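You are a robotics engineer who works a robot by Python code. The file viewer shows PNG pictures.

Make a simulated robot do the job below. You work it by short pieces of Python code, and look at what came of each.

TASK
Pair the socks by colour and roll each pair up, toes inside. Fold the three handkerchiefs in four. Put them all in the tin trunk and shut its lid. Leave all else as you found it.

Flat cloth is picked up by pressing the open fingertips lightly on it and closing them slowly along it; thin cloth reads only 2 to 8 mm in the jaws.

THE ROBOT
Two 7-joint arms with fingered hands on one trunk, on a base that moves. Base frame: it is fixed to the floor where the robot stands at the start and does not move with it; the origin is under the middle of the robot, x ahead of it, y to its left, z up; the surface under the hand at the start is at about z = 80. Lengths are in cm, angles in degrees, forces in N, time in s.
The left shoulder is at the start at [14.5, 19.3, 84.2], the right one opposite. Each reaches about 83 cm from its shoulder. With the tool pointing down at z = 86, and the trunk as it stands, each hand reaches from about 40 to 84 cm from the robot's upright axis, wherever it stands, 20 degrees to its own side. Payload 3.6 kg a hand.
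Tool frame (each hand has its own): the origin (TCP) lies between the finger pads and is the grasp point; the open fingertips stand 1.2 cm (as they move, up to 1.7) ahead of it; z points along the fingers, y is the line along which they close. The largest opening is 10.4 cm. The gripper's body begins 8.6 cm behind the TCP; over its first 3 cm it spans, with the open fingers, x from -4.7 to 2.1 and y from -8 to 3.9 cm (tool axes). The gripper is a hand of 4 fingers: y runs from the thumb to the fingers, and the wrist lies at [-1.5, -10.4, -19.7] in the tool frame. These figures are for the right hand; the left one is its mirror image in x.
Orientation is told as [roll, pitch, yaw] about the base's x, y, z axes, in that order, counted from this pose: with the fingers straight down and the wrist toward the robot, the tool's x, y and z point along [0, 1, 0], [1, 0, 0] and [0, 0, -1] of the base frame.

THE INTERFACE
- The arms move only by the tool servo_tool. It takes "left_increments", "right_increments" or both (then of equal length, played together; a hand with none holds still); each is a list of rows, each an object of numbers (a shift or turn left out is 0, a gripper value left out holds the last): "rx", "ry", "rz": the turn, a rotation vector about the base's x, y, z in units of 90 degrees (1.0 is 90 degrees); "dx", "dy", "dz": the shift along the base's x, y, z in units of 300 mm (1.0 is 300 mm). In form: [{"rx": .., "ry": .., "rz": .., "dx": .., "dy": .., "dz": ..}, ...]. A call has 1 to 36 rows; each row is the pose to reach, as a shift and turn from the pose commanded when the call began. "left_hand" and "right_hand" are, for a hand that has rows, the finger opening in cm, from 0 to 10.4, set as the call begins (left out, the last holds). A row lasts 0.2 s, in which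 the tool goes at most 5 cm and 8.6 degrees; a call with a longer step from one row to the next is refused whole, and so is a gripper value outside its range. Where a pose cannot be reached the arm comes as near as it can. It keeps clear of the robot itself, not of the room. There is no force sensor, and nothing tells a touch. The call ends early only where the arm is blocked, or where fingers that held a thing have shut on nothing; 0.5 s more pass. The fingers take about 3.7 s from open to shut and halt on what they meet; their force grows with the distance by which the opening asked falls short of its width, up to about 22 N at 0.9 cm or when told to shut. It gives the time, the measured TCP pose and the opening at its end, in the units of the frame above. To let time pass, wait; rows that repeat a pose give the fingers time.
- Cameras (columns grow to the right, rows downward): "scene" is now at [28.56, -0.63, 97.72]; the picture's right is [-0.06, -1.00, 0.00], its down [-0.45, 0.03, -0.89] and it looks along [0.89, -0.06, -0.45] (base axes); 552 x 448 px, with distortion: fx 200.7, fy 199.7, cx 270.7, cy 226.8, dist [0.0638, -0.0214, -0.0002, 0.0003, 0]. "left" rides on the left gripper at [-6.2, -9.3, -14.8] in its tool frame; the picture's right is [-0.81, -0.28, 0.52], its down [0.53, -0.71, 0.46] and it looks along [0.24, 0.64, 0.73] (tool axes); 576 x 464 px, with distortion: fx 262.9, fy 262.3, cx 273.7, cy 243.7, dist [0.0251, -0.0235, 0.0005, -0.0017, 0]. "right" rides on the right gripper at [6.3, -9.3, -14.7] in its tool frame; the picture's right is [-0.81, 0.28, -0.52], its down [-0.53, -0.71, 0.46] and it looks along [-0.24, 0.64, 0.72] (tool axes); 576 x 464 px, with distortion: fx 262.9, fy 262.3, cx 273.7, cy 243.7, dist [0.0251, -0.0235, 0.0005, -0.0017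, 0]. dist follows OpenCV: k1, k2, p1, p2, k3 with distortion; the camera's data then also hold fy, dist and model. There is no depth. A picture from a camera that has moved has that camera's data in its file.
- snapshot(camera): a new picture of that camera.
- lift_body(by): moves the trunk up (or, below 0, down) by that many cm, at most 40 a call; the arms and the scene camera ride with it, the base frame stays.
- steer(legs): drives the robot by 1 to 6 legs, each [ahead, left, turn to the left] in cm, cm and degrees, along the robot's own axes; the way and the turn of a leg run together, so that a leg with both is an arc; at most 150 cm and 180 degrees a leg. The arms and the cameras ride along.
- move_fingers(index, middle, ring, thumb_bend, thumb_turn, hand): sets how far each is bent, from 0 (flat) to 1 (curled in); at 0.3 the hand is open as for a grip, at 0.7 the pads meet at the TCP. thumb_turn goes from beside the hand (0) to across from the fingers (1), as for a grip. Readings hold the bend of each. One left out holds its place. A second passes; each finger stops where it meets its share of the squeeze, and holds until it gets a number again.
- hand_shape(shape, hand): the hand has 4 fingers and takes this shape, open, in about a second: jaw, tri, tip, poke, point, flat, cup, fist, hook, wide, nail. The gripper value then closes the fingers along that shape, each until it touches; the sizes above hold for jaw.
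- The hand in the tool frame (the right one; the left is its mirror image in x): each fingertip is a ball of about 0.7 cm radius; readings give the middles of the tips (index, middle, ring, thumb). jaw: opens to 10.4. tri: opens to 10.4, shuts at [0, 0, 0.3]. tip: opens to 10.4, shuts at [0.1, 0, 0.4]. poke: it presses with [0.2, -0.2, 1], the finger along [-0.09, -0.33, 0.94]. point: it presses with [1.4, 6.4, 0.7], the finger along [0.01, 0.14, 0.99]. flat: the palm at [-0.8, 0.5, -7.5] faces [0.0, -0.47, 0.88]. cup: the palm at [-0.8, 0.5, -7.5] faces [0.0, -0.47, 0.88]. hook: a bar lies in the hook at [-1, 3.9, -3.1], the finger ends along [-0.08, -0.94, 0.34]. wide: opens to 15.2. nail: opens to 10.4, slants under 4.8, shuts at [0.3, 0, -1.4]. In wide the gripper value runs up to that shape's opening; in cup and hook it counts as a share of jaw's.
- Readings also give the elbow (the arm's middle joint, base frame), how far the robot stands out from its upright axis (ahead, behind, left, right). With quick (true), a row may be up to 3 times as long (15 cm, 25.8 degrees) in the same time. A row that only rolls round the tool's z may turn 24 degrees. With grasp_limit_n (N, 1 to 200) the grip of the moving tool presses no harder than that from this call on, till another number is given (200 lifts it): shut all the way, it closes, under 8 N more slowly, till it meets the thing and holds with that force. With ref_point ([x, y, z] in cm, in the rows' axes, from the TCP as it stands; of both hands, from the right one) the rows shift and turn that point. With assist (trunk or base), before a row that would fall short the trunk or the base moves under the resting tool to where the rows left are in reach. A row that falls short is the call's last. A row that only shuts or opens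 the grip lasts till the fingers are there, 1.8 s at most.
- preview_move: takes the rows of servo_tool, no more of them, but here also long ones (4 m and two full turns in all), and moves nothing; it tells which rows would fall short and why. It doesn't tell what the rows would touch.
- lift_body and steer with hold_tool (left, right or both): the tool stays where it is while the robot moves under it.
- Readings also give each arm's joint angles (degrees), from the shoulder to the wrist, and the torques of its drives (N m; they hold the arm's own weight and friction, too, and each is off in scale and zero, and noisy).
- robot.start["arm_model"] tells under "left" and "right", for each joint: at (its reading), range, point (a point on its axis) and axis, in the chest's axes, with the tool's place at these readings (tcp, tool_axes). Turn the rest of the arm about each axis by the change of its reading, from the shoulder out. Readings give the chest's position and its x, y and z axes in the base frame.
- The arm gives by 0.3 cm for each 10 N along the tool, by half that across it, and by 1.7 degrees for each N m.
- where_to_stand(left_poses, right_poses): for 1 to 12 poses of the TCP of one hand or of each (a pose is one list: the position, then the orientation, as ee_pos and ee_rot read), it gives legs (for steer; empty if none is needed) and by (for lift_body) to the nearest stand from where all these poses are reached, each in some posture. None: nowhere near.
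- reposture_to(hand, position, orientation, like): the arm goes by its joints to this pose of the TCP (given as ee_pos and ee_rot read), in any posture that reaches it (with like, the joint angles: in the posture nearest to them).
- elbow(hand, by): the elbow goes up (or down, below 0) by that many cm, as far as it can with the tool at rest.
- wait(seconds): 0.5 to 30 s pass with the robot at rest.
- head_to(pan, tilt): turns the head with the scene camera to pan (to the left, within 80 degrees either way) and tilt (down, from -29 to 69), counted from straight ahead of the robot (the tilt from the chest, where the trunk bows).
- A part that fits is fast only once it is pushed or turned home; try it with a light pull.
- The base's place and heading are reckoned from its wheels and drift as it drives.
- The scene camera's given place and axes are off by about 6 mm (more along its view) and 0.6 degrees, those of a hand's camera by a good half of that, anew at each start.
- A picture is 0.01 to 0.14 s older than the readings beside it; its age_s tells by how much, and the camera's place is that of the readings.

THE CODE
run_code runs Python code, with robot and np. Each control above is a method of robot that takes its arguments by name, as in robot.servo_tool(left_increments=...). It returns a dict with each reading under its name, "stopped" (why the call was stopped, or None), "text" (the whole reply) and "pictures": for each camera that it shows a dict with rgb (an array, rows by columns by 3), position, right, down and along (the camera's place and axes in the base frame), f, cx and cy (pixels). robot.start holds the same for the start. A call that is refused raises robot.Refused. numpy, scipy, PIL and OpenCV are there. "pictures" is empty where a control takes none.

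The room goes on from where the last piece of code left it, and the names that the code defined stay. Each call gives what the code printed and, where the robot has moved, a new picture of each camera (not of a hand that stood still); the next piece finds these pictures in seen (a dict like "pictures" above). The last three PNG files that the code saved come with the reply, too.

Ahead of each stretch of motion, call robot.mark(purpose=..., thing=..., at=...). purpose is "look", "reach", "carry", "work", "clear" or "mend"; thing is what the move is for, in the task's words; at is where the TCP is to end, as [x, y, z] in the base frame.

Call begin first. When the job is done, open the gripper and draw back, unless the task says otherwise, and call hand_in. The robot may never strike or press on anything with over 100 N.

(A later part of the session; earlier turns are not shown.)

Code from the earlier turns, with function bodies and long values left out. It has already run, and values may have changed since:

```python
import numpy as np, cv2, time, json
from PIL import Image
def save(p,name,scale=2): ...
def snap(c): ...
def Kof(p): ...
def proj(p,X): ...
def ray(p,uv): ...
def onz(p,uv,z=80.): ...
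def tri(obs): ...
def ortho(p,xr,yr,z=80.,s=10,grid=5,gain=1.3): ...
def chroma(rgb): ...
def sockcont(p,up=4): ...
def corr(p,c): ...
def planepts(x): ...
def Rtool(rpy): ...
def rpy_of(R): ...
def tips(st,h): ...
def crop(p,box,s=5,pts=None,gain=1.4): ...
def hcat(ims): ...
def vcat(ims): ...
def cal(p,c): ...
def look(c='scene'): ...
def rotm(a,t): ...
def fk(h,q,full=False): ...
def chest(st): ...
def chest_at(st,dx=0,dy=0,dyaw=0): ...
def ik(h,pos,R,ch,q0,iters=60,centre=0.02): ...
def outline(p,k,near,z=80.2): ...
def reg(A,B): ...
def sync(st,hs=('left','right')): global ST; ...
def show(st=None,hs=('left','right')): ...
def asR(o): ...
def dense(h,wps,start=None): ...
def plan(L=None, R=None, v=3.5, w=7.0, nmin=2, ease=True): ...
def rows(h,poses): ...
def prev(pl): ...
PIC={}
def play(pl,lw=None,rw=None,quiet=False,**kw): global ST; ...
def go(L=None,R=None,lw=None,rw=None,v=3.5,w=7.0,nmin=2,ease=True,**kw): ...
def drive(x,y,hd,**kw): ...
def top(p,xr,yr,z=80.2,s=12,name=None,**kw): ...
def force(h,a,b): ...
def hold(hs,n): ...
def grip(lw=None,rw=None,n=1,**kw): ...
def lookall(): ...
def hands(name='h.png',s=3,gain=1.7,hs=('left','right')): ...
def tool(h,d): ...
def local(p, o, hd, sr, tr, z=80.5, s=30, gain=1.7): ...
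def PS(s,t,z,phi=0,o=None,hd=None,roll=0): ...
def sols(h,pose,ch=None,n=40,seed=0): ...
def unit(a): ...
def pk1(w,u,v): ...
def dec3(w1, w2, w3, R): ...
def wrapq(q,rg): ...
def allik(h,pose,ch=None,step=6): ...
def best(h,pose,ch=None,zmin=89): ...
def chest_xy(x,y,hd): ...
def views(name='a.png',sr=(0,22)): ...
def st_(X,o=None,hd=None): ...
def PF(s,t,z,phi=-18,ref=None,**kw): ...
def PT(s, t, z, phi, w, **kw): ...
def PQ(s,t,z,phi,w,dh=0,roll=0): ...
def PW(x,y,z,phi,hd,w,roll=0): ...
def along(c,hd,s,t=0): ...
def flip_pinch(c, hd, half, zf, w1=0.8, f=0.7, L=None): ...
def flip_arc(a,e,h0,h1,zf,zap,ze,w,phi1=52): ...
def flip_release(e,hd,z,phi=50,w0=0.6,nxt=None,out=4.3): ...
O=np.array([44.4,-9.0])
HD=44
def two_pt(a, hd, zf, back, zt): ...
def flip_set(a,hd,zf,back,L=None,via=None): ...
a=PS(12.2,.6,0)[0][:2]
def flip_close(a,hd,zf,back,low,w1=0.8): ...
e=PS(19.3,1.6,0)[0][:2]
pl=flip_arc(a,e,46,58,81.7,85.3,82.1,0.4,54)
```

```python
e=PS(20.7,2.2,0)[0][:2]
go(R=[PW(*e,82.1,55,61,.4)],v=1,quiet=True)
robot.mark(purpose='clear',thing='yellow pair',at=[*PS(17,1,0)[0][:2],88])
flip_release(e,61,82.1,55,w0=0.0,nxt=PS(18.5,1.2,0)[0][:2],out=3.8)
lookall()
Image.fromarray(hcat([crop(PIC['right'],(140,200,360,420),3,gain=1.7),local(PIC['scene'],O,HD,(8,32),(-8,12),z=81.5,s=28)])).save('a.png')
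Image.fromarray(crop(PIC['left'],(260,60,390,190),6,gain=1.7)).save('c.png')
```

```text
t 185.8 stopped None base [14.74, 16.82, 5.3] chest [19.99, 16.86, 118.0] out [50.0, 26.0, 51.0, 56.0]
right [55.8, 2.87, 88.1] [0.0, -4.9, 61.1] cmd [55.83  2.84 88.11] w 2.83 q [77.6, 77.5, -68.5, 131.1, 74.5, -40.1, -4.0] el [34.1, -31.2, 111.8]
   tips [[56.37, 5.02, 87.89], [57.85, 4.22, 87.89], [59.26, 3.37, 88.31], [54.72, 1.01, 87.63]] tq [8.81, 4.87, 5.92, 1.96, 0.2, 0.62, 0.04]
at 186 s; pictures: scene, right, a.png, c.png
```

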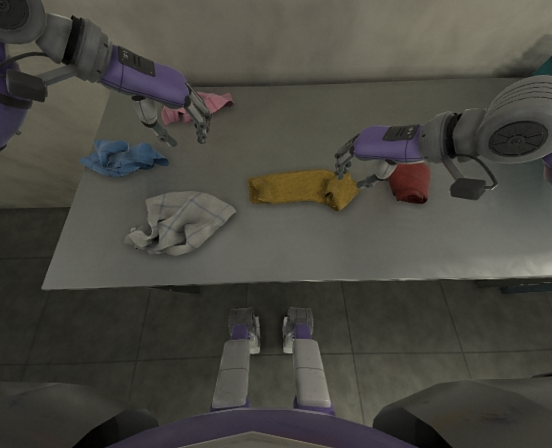

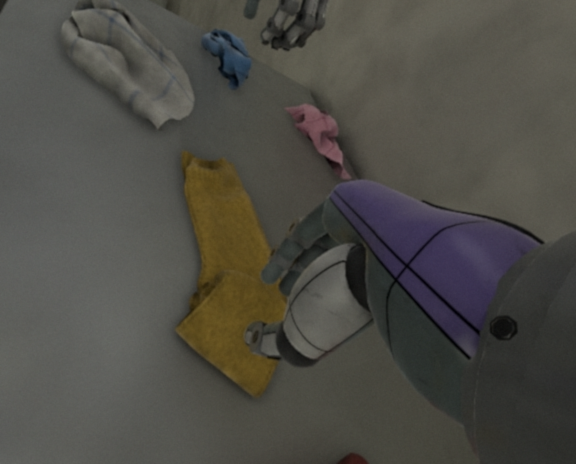

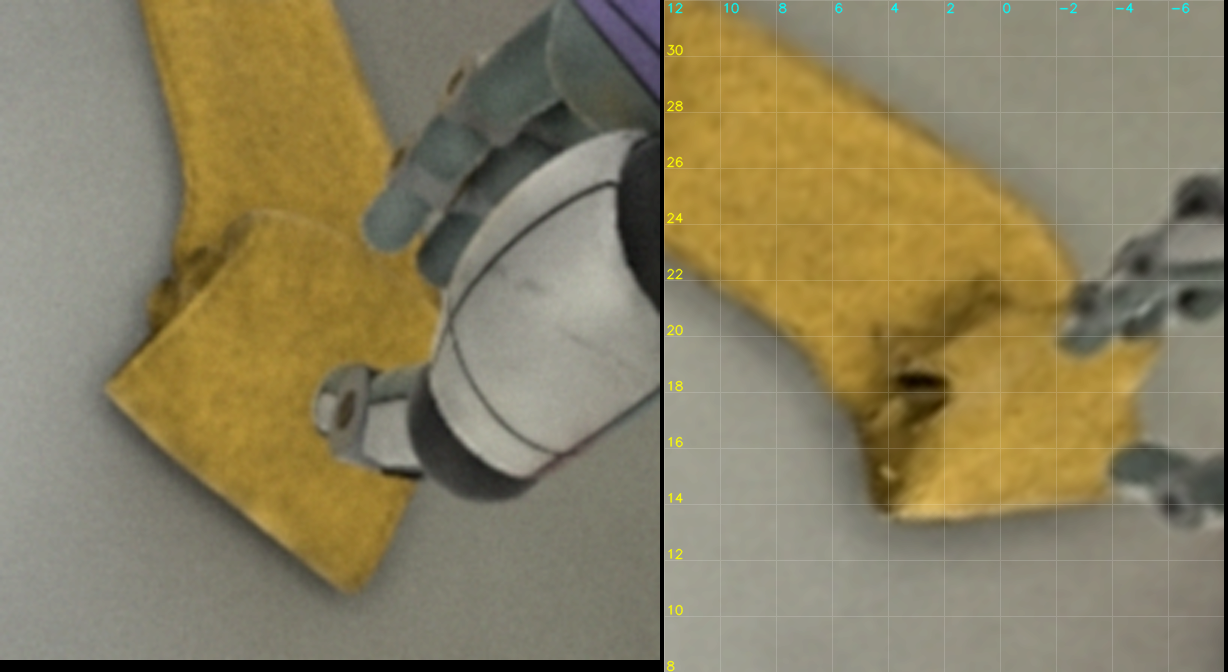

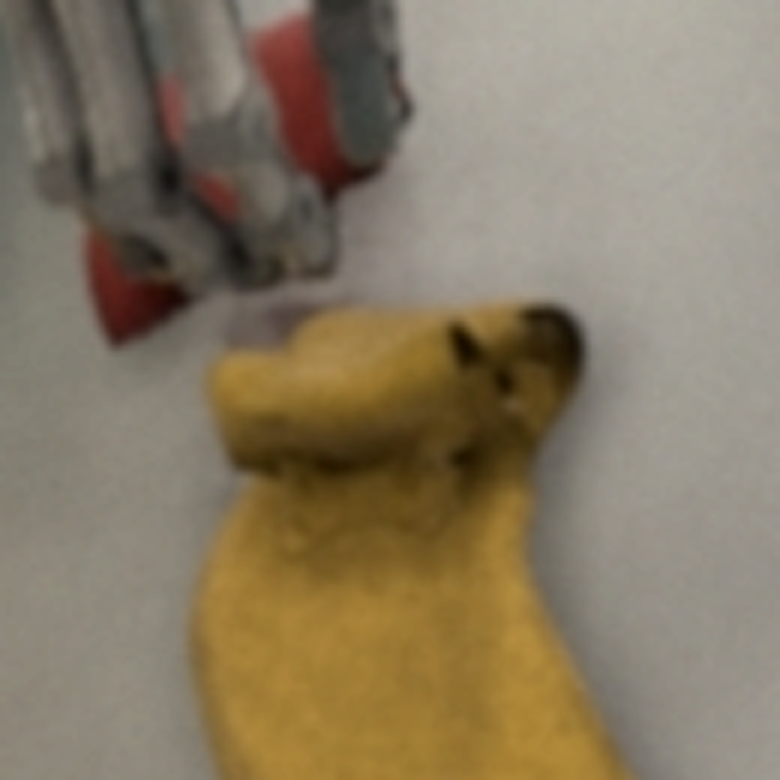

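```python
def S2(s,t): return PS(s,t,0)[0][:2]
W_=5.4
wp=[PW(*S2(23.5,3.4),85.5,35,62,W_),PW(*S2(23.3,3.3),82.2,48,62,W_),PW(*S2(21,2.5),81.6,50,60,W_)]
lp=[((57,28,90),[0,-15,-78]),((56.3,24.0,84),[0,-20,-80]),((56.3,23.6,81.6),[0,-20,-80])]
pl=plan(L=lp,R=wp,v=2)
if prev(pl):
    robot.mark(purpose='mend',thing='toes of the yellow pair',at=wp[-1][0].tolist())
    play(pl,lw=0.3,rw=W_)
    go(R=[PW(*S2(16.3,1.0),81.6,50,56,W_)],v=1)
    lookall()
    Image.fromarray(hcat([crop(PIC['right'],(140,200,360,420),3,gain=1.7),local(PIC['scene'],O,HD,(8,32),(-8,12),z=81.5,s=28)])).save('a.png')
```

```text
13 rows: every row is in reach
left fingertips at the last pose, as now bent (base frame): [[56.1, 21.0, 82.1], [57.8, 21.2, 82.1], [59.5, 21.7, 82.5], [55.9, 26.0, 80.4]]
right fingertips at the last pose, as now bent (base frame): [[56.8, 6.9, 82.6], [58.3, 6.1, 82.6], [59.9, 5.5, 82.9], [56.0, 4.3, 86.0]]
t 188.9 stopped None base [14.73, 16.82, 5.3] chest [19.99, 16.87, 117.93] out [52.0, 26.0, 46.0, 40.0]
left [56.28, 23.56, 81.65] [0.0, -20.0, -79.7] cmd [56.3 23.6 81.6] w 0.15 q [51.7, 39.6, -40.4, 106.7, 88.0, -57.7, -53.1] el [30.5, 55.7, 94.8]
   tips [[55.84, 22.58, 81.53], [57.51, 22.79, 81.56], [59.15, 23.25, 82.0], [56.19, 24.28, 81.03]] tq [7.17, 4.01, 4.44, 2.5, 0.45, 0.28, 0.04]
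right [56.82, 5.73, 84.46] [-0.2, 50.1, 59.9] cmd [56.82  5.75 84.48] w 5.17 q [96.8, 32.7, -83.9, 100.0, 74.1, -100.5, 12.1] el [50.8, -14.1, 107.2]
   tips [[57.23, 7.65, 81.5], [58.68, 6.87, 81.53], [60.36, 6.24, 81.82], [55.53, 3.65, 86.98]] tq [15.88, -0.07, 5.87, 1.61, 0.03, -0.33, 0.01]
t 190.7 stopped None base [14.74, 16.82, 5.3] chest [20.0, 16.86, 117.94] out [50.0, 26.0, 46.0, 44.0]
right [54.41, 1.45, 84.53] [0.1, 50.2, 56.2] cmd [54.37  1.47 84.48] w 5.17 q [95.9, 41.9, -84.1, 108.2, 75.2, -99.2, 15.3] el [48.5, -18.7, 107.8]
   tips [[54.94, 3.34, 81.56], [56.33, 2.47, 81.59], [57.97, 1.72, 81.88], [52.99, -0.53, 87.05]] tq [13.57, 1.11, 6.07, 1.98, 0.18, -0.29, -0.08]
at 191 s; pictures: scene, right, left, a.png
```

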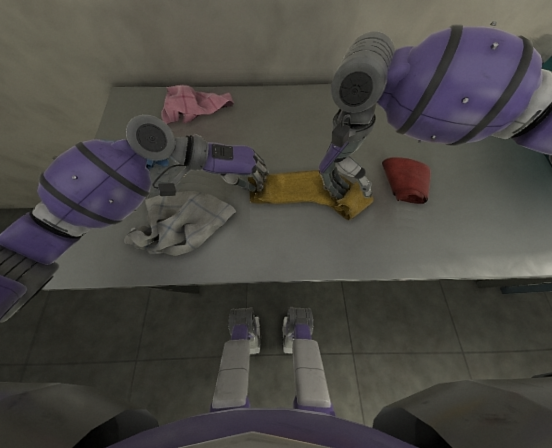

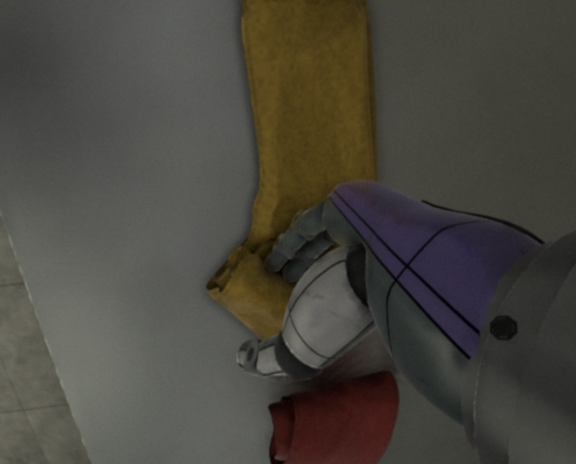

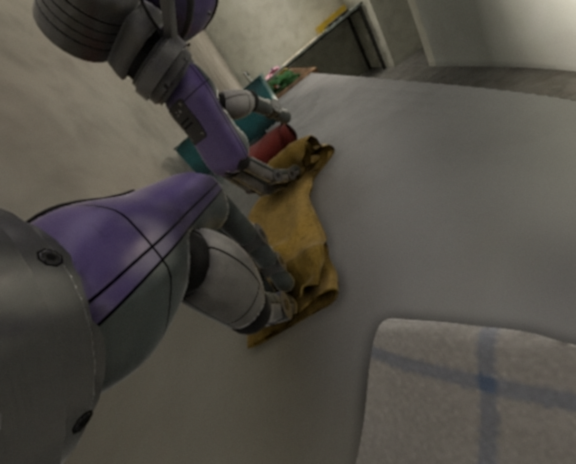

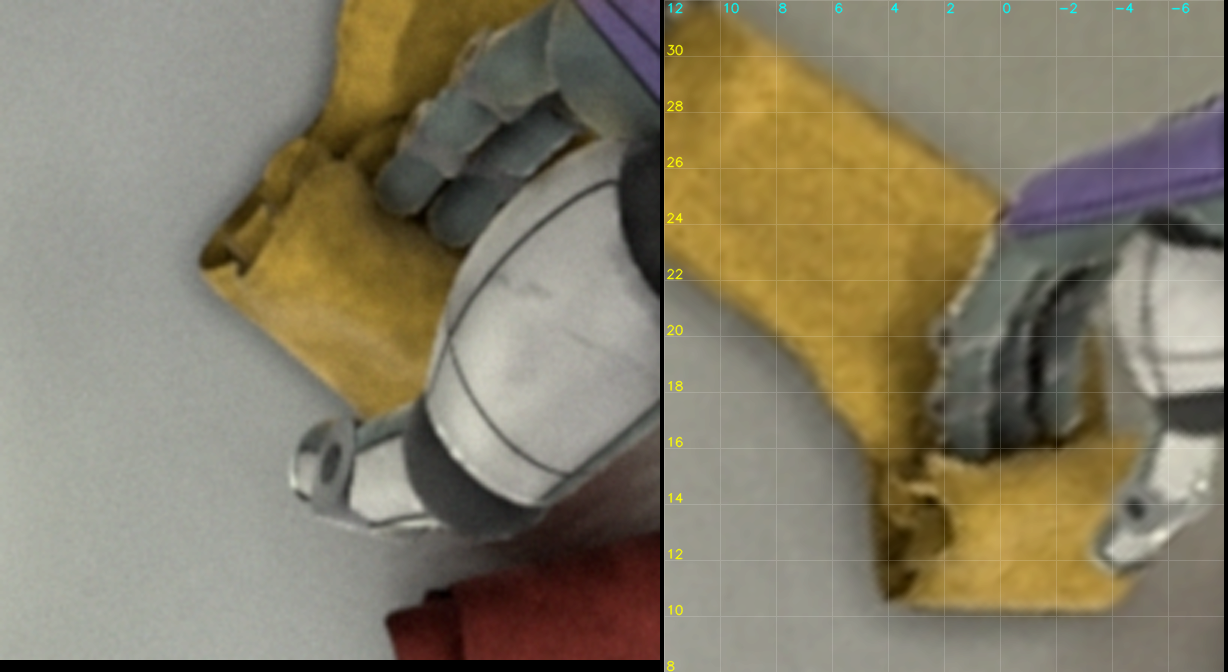

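```python
go(R=[PW(*S2(17.3,1.2),82.8,48,56,W_),PW(*S2(18,1.2),86,25,54,W_),PW(*S2(15,0.8),87.5,-5,50,W_)],v=2.5)
lookall()
Image.fromarray(hcat([crop(PIC['right'],(140,200,360,420),3,gain=1.7),local(PIC['scene'],O,HD,(6,30),(-8,12),z=81.5,s=28)])).save('a.png')
Image.fromarray(crop(PIC['left'],(250,110,360,220),7,gain=1.7)).save('c.png')
```

```text
t 193.5 stopped None base [14.74, 16.82, 5.3] chest [20.0, 16.86, 117.94] out [48.0, 26.0, 46.0, 57.0]
right [52.42, -0.6, 87.58] [0.1, -5.0, 49.9] cmd [52.42 -0.64 87.6 ] w 5.17 q [75.4, 89.0, -73.9, 139.8, 57.6, -32.6, 16.3] el [29.3, -32.9, 115.4]
   tips [[54.21, 2.47, 87.42], [55.46, 1.42, 87.47], [56.78, 0.22, 87.88], [50.13, -3.2, 87.02]] tq [6.36, 6.22, 5.2, 2.42, 0.09, 0.61, -0.02]
at 193 s; pictures: scene, right, a.png, c.png
```

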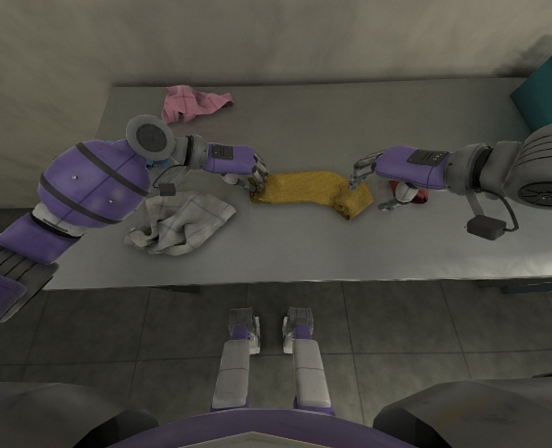

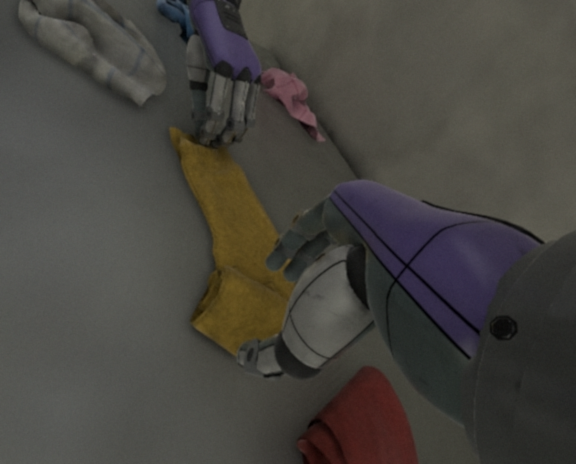

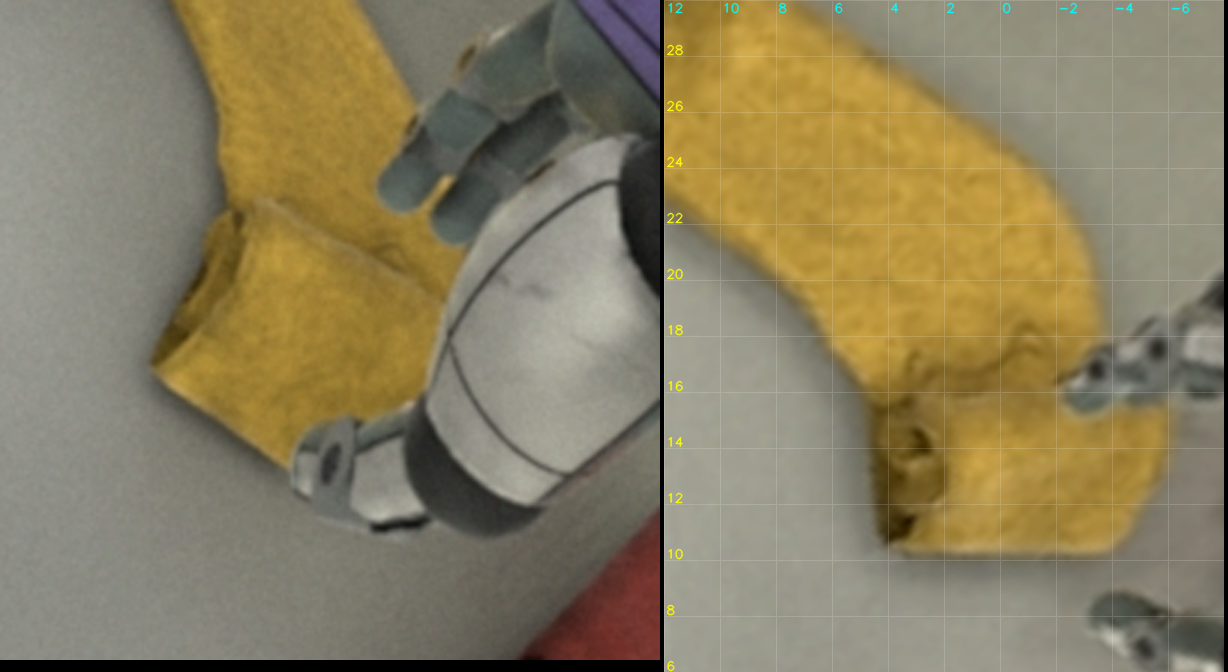

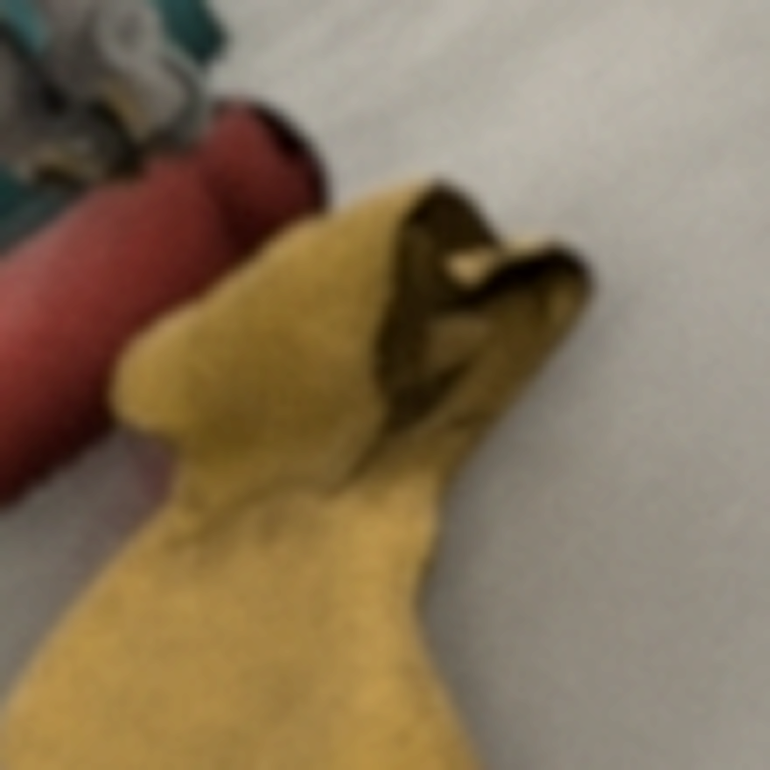

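```python
go(R=[PS(13.2,.5,85.5,-12),PS(13.2,.5,82.6,-12)],rw=6.2,v=1.6,quiet=True)
go(R=[PS(13.7,.5,82.7,-6)],rw=1.5,nmin=9,ease=False,quiet=True)
lookall();im=crop(PIC['left'],(250,110,360,220),6,gain=1.7);im2=crop(PIC['right'],(140,200,360,420),3,gain=1.7)
pl=plan(R=[PS(14.0,.5,84.3,12),PS(15.2,.6,86,36),PS(16.2,.8,86.2,58)],v=1.5)
if prev(pl): play(pl,rw=1.0)
lookall()
Image.fromarray(hcat([im2,crop(PIC['right'],(140,200,360,420),3,gain=1.7)])).save('a.png')
Image.fromarray(hcat([im,crop(PIC['left'],(250,110,360,220),6,gain=1.7)])).save('c.png')
```

```text
12 rows: every row is in reach
right fingertips at the last pose, as now bent (base frame): [[55.3, 3.4, 85.0], [56.5, 2.3, 85.1], [57.7, 1.1, 85.6], [54.7, 2.2, 87.4]]
t 200.4 stopped None base [14.73, 16.82, 5.3] chest [19.99, 16.86, 117.95] out [55.0, 26.0, 46.0, 42.0]
right [55.51, 2.82, 86.2] [-0.1, 58.1, 44.0] cmd [55.5   2.83 86.2 ] w 0.8 q [100.2, 35.7, -86.7, 96.7, 83.0, -104.1, 23.1] el [50.6, -15.6, 108.9]
   tips [[55.3, 3.37, 85.11], [56.34, 2.15, 85.26], [57.62, 1.0, 85.78], [54.77, 2.07, 87.23]] tq [15.2, 0.57, 6.51, 1.66, 0.25, -0.34, -0.02]
at 201 s; pictures: scene, right, a.png, c.png
```

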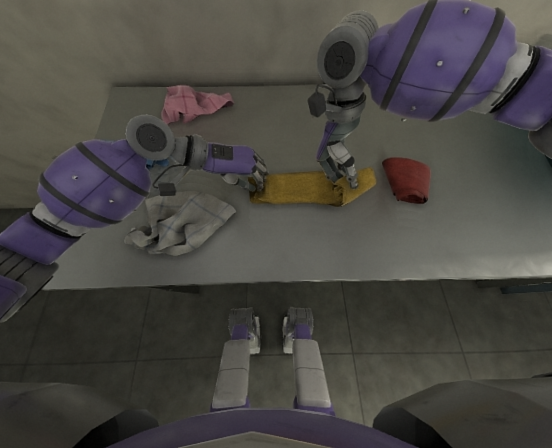

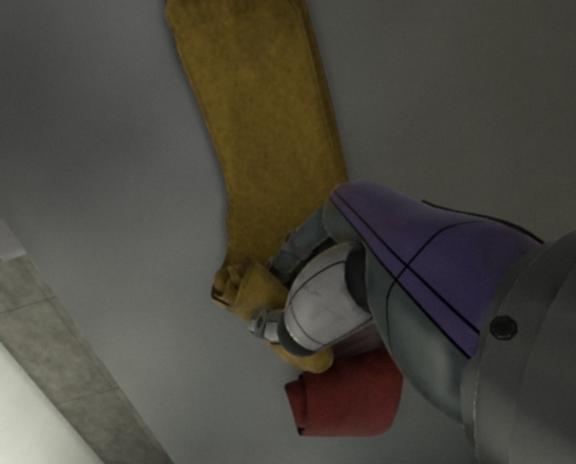

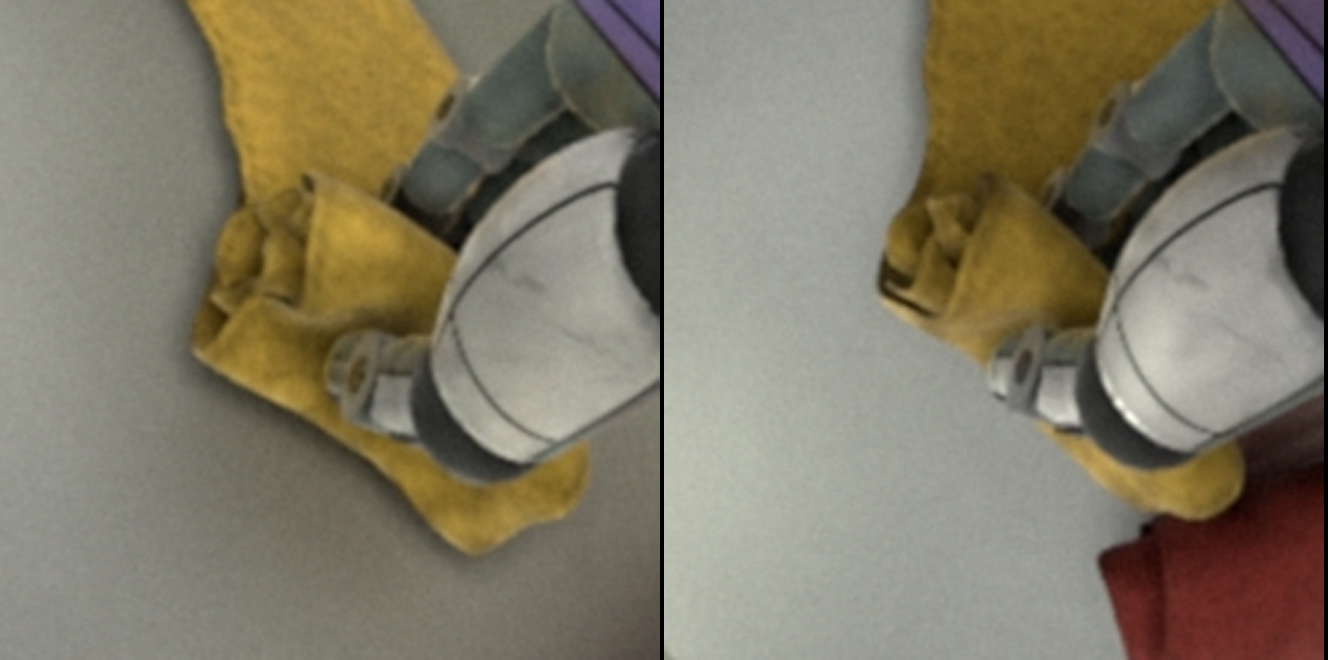

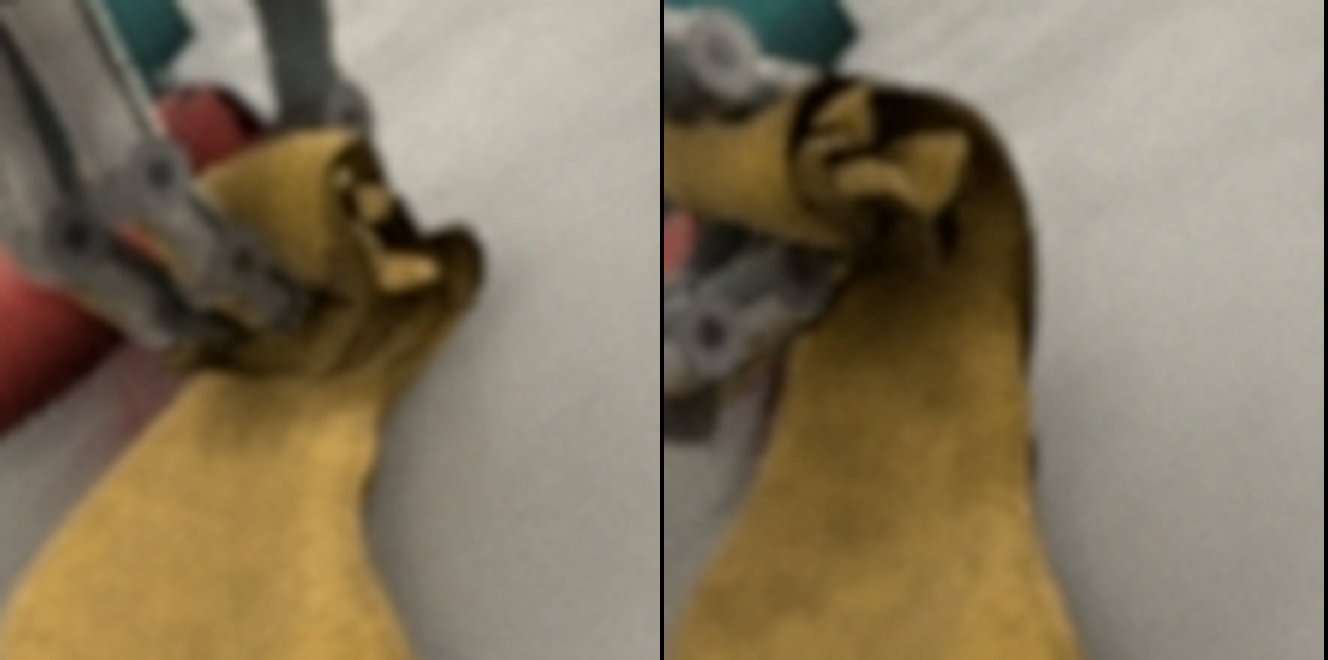

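```python
e=S2(20.2,2.0)
pl=plan(R=[PW(*S2(17.4,1.1),83.6,58,49,.9),PW(*e,82.2,56,59,.9)],v=1.2)
if prev(pl):
    play(pl,quiet=True)
    im=crop(look('left'),(250,110,360,220),6,gain=1.7)
    robot.mark(purpose='clear',thing='yellow pair',at=[*S2(17,1),88])
    flip_release(e,59,82.2,56,w0=0.9,nxt=S2(18.8,1.2),out=4.3)
    lookall()
    Image.fromarray(hcat([crop(PIC['right'],(140,200,360,420),3,gain=1.7),local(PIC['scene'],O,HD,(8,32),(-8,12),z=81.5,s=28)])).save('a.png')
    Image.fromarray(hcat([im,crop(PIC['left'],(250,110,360,220),6,gain=1.7)])).save('c.png')
```

```text
7 rows: every row is in reach
right fingertips at the last pose, as now bent (base frame): [[57.0, 6.7, 82.3], [58.5, 5.8, 82.5], [59.9, 5.0, 83.0], [56.9, 5.3, 84.4]]
t 210.4 stopped None base [14.74, 16.82, 5.3] chest [19.97, 16.85, 117.98] out [48.0, 26.0, 46.0, 56.0]
right [55.92, 3.05, 88.23] [-0.1, -4.9, 58.8] cmd [55.98  3.08 88.21] w 2.53 q [82.3, 77.6, -73.5, 132.0, 70.9, -39.5, 1.7] el [34.3, -31.2, 112.2]
   tips [[56.44, 5.2, 88.01], [58.02, 4.26, 88.02], [59.46, 3.4, 88.44], [54.79, 1.22, 87.72]] tq [8.41, 4.04, 5.85, 1.93, 0.15, 0.62, -0.01]
at 210 s; pictures: scene, right, a.png, c.png
```

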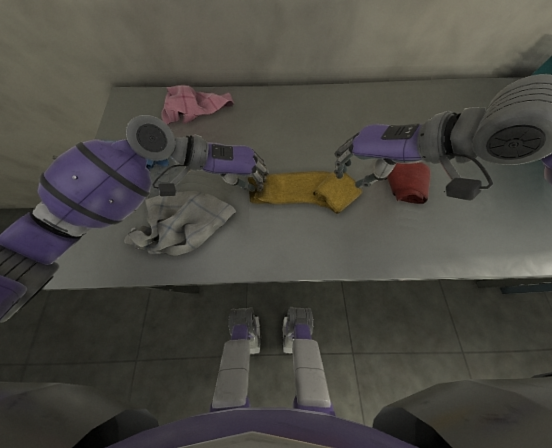

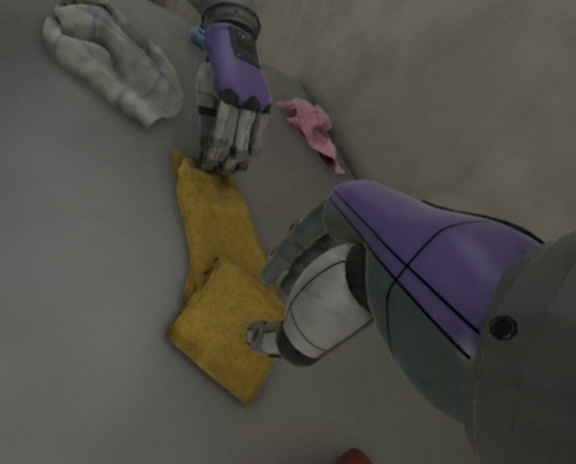

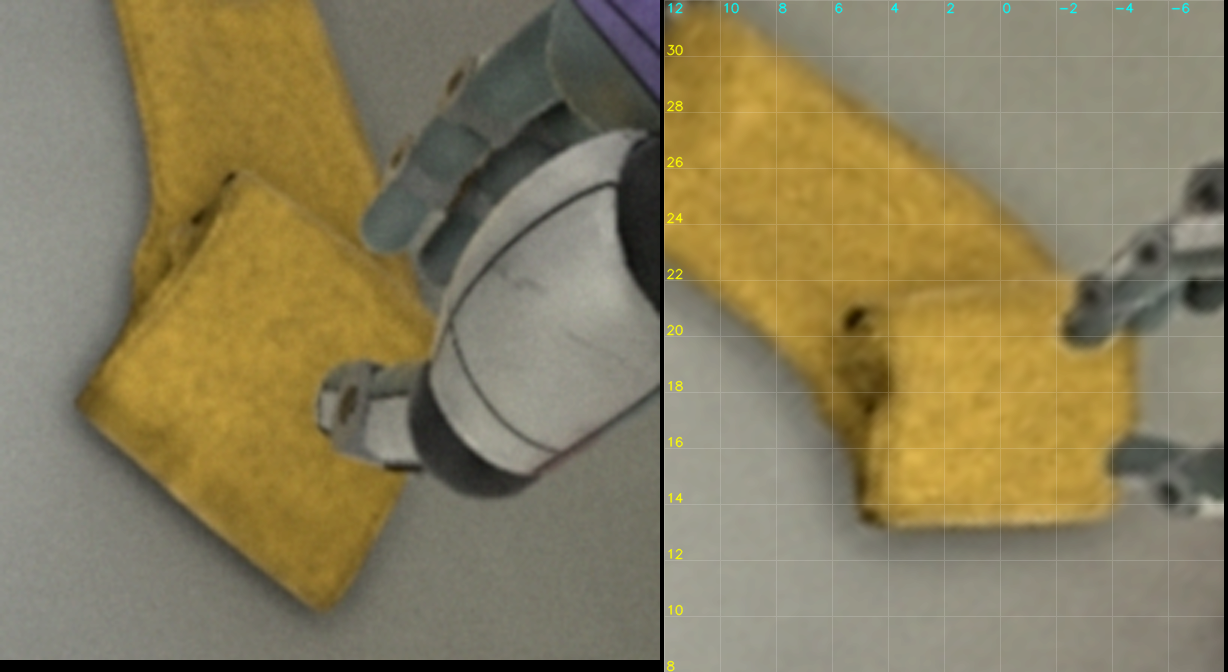

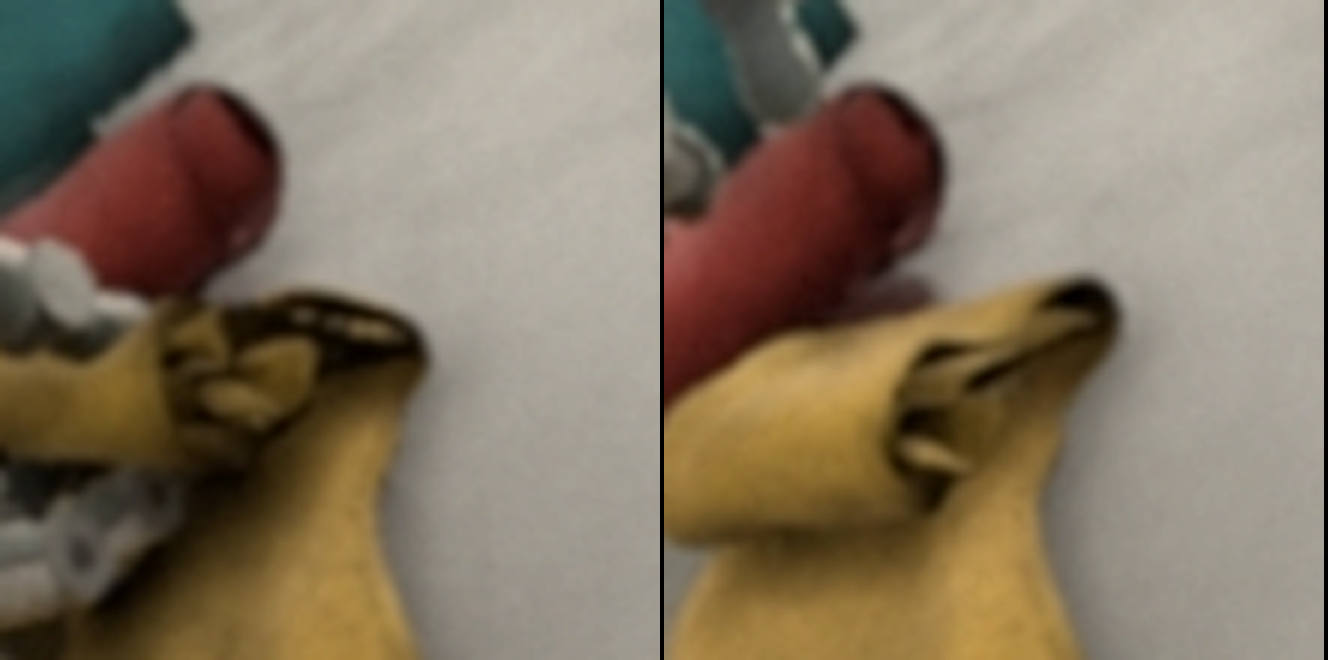

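```python
a=S2(17.3,1.0)
robot.mark(purpose='work',thing='yellow pair',at=[*S2(24.6,5.2),83.5])
ps,w=two_pt(a,52,81.9,6.0,80.92)
go(L=[((56.3,24.5,86),[0,-16,-79]),((58,42,94),[0,0,-70])],R=[(ps[0]+[0,0,5],ps[1]),(ps[0]+[0,0,3.5],ps[1])],rw=w,quiet=True)
go(R=[ps],v=1.6,quiet=True)
im=crop(look('right'),(140,200,360,420),3,gain=1.7)
flip_close(a,52,81.9,6.0,3.8,w1=0.7)
Image.fromarray(hcat([im,crop(look('right'),(140,200,360,420),3,gain=1.7)])).save('a.png')
```

```text
t 216.5 stopped None base [14.74, 16.82, 5.3] chest [20.0, 16.87, 117.95] out [50.0, 26.0, 53.0, 52.0]
right [55.62, 3.06, 82.6] [-0.1, 17.8, 52.0] cmd [55.6   3.03 82.61] w 0.57 q [87.3, 60.8, -79.8, 124.2, 62.6, -66.1, 17.8] el [41.3, -26.5, 108.4]
   tips [[55.58, 3.98, 82.05], [56.9, 3.01, 82.12], [58.12, 1.71, 82.38], [55.04, 2.42, 82.69]] tq [10.49, 3.24, 5.73, 2.41, -0.07, 0.37, 0.06]
at 217 s; pictures: scene, right, left, a.png
```

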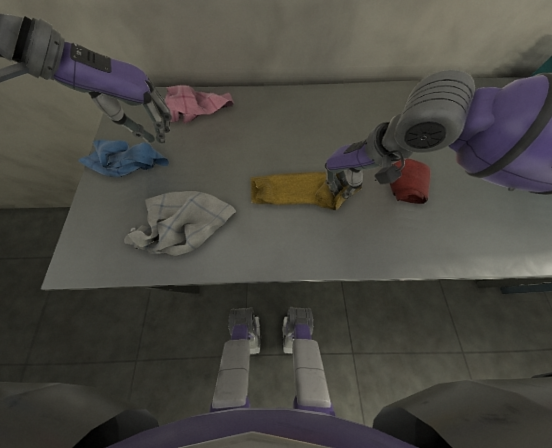

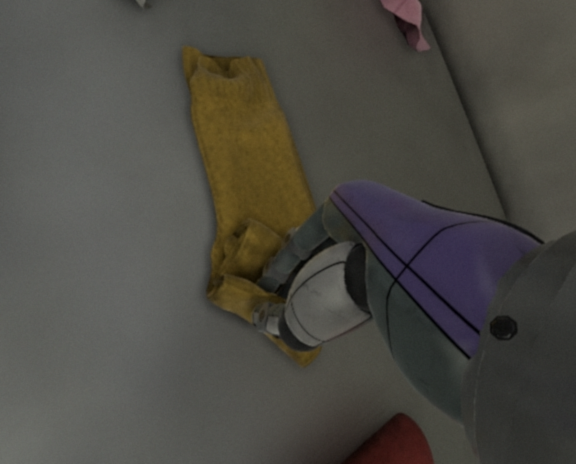

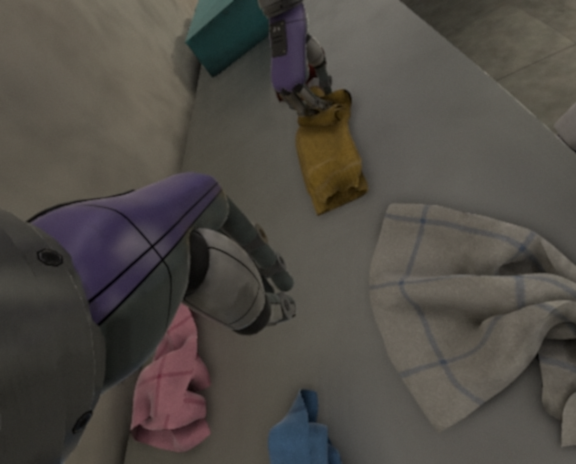

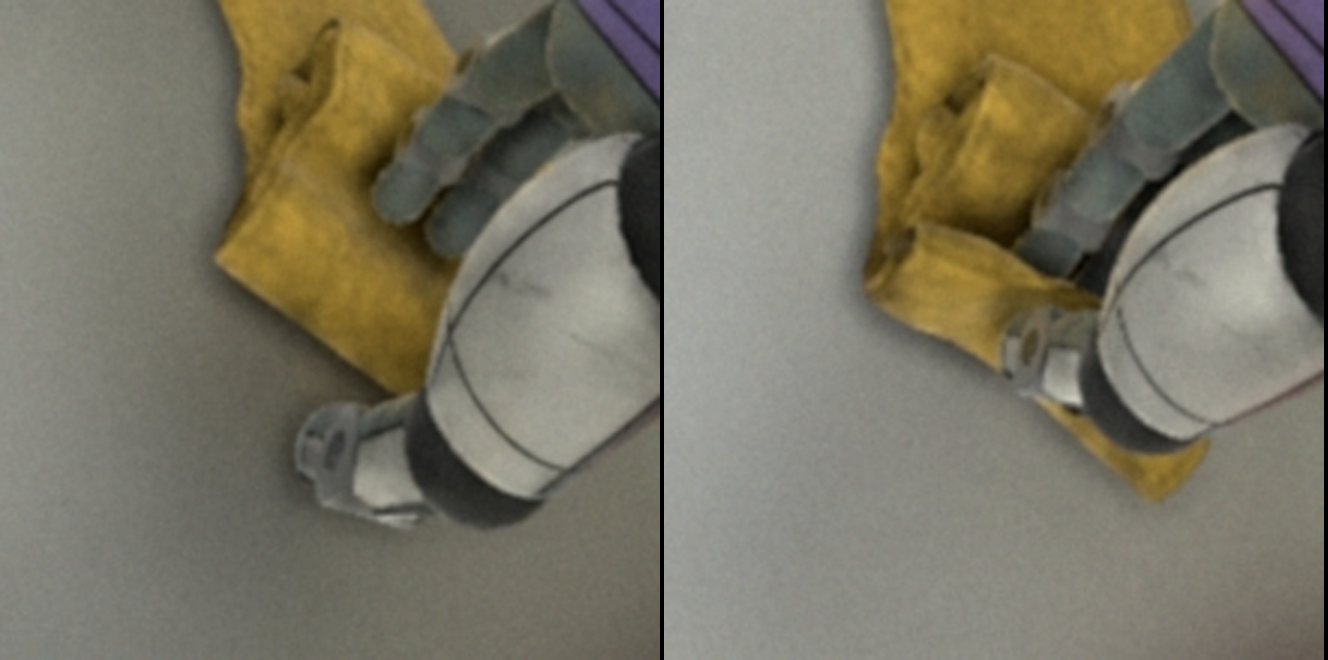

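```python
pl=plan(R=[PW(*S2(17.8,1.1),84.3,32,55,.5),PW(*S2(19.6,1.7),86.3,48,62,.5),PW(*S2(21.3,2.5),86.3,55,70,.5)],v=1.5)
if prev(pl): play(pl,rw=0.3)
lookall()
Image.fromarray(hcat([crop(PIC['right'],(140,200,360,420),3,gain=1.7),crop(PIC['scene'],(275,140,375,230),7,gain=1.7)])).save('a.png')
Image.fromarray(crop(PIC['left'],(270,60,390,180),6,gain=1.7)).save('c.png')
```

```text
9 rows: every row is in reach
right fingertips at the last pose, as now bent (base frame): [[57.4, 7.7, 86.3], [59.0, 7.2, 86.4], [60.6, 6.7, 86.9], [57.6, 6.8, 87.9]]
t 218.7 stopped None base [14.73, 16.81, 5.3] chest [20.0, 16.86, 117.96] out [53.0, 26.0, 53.0, 36.0]
right [57.92, 7.42, 87.33] [0.0, 55.0, 69.8] cmd [57.91  7.38 87.32] w 0.27 q [105.8, 26.0, -91.8, 95.8, 80.2, -102.0, 6.1] el [53.0, -10.6, 110.7]
   tips [[57.43, 7.84, 86.47], [58.95, 7.19, 86.46], [60.57, 6.48, 87.16], [57.66, 6.68, 87.95]] tq [16.25, -0.01, 6.25, 1.37, 0.07, -0.26, -0.03]
at 219 s; pictures: scene, right, a.png, c.png
```

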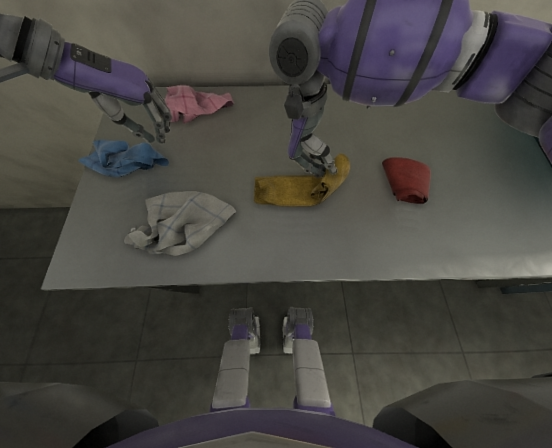

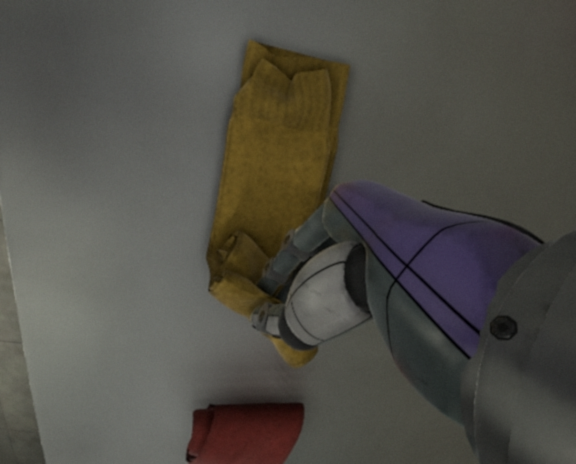

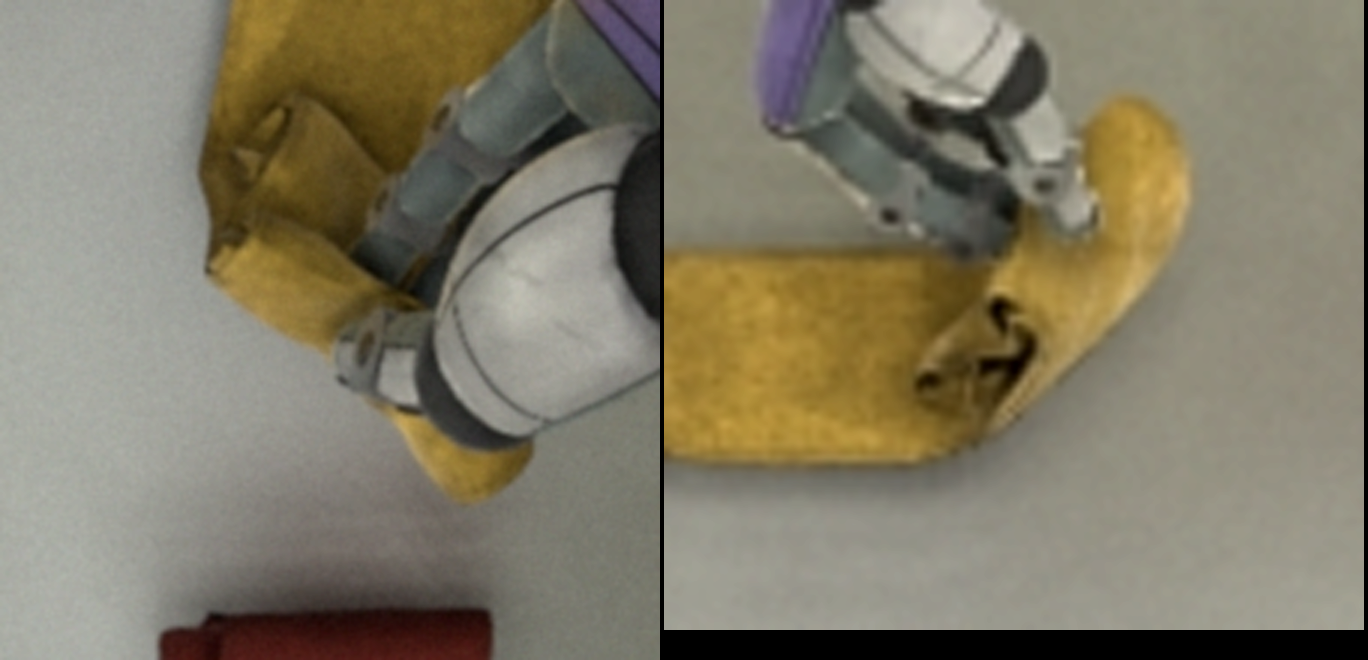

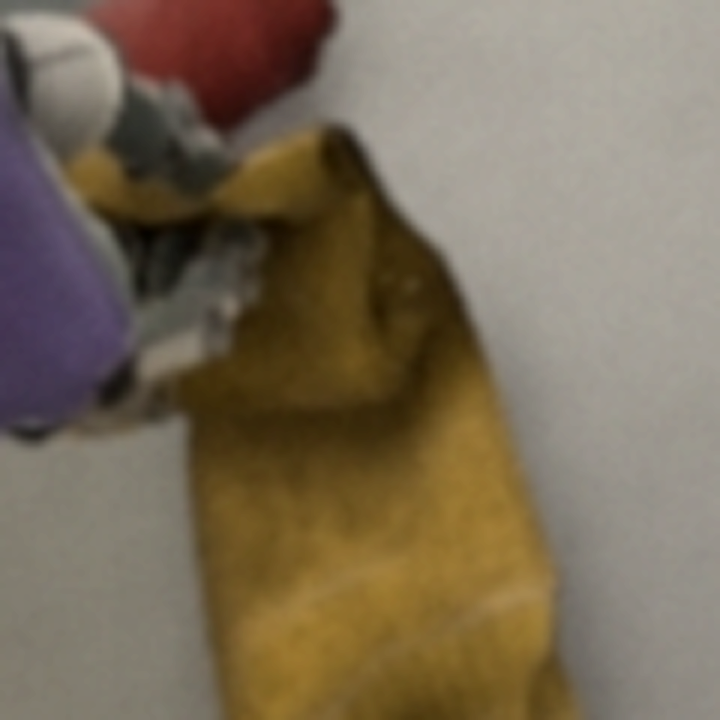

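```python
e=np.array([57.8,13.2])
pl=plan(R=[PW(58.1,9.3,85.3,56,78,.5),PW(58.0,11.6,84.3,56,86,.5),PW(*e,82.6,55,91,.5)],v=1.3)
if prev(pl): play(pl)
lookall()
Image.fromarray(hcat([crop(PIC['right'],(140,200,360,420),3,gain=1.7),crop(PIC['scene'],(255,140,355,230),7,gain=1.7)])).save('a.png')
Image.fromarray(crop(PIC['left'],(270,70,390,190),6,gain=1.7)).save('c.png')
```

```text
8 rows: every row is in reach
right fingertips at the last pose, as now bent (base frame): [[57.2, 13.1, 82.6], [58.9, 13.1, 82.7], [60.6, 13.1, 83.4], [57.8, 12.1, 84.3]]
t 220.8 stopped None base [14.74, 16.82, 5.3] chest [19.99, 16.86, 117.95] out [50.0, 26.0, 53.0, 31.0]
right [57.77, 12.93, 83.59] [-0.2, 55.2, 90.9] cmd [57.8  12.97 83.62] w 0.04 q [103.1, 15.1, -96.3, 92.6, 72.9, -98.8, -6.3] el [53.6, -4.8, 108.8]
   tips [[57.15, 12.96, 82.68], [58.82, 13.09, 82.73], [60.58, 13.02, 83.42], [57.72, 11.99, 84.29]] tq [16.06, -1.7, 6.33, 1.35, 0.08, -0.32, -0.08]
at 221 s; pictures: scene, right, a.png, c.png
```

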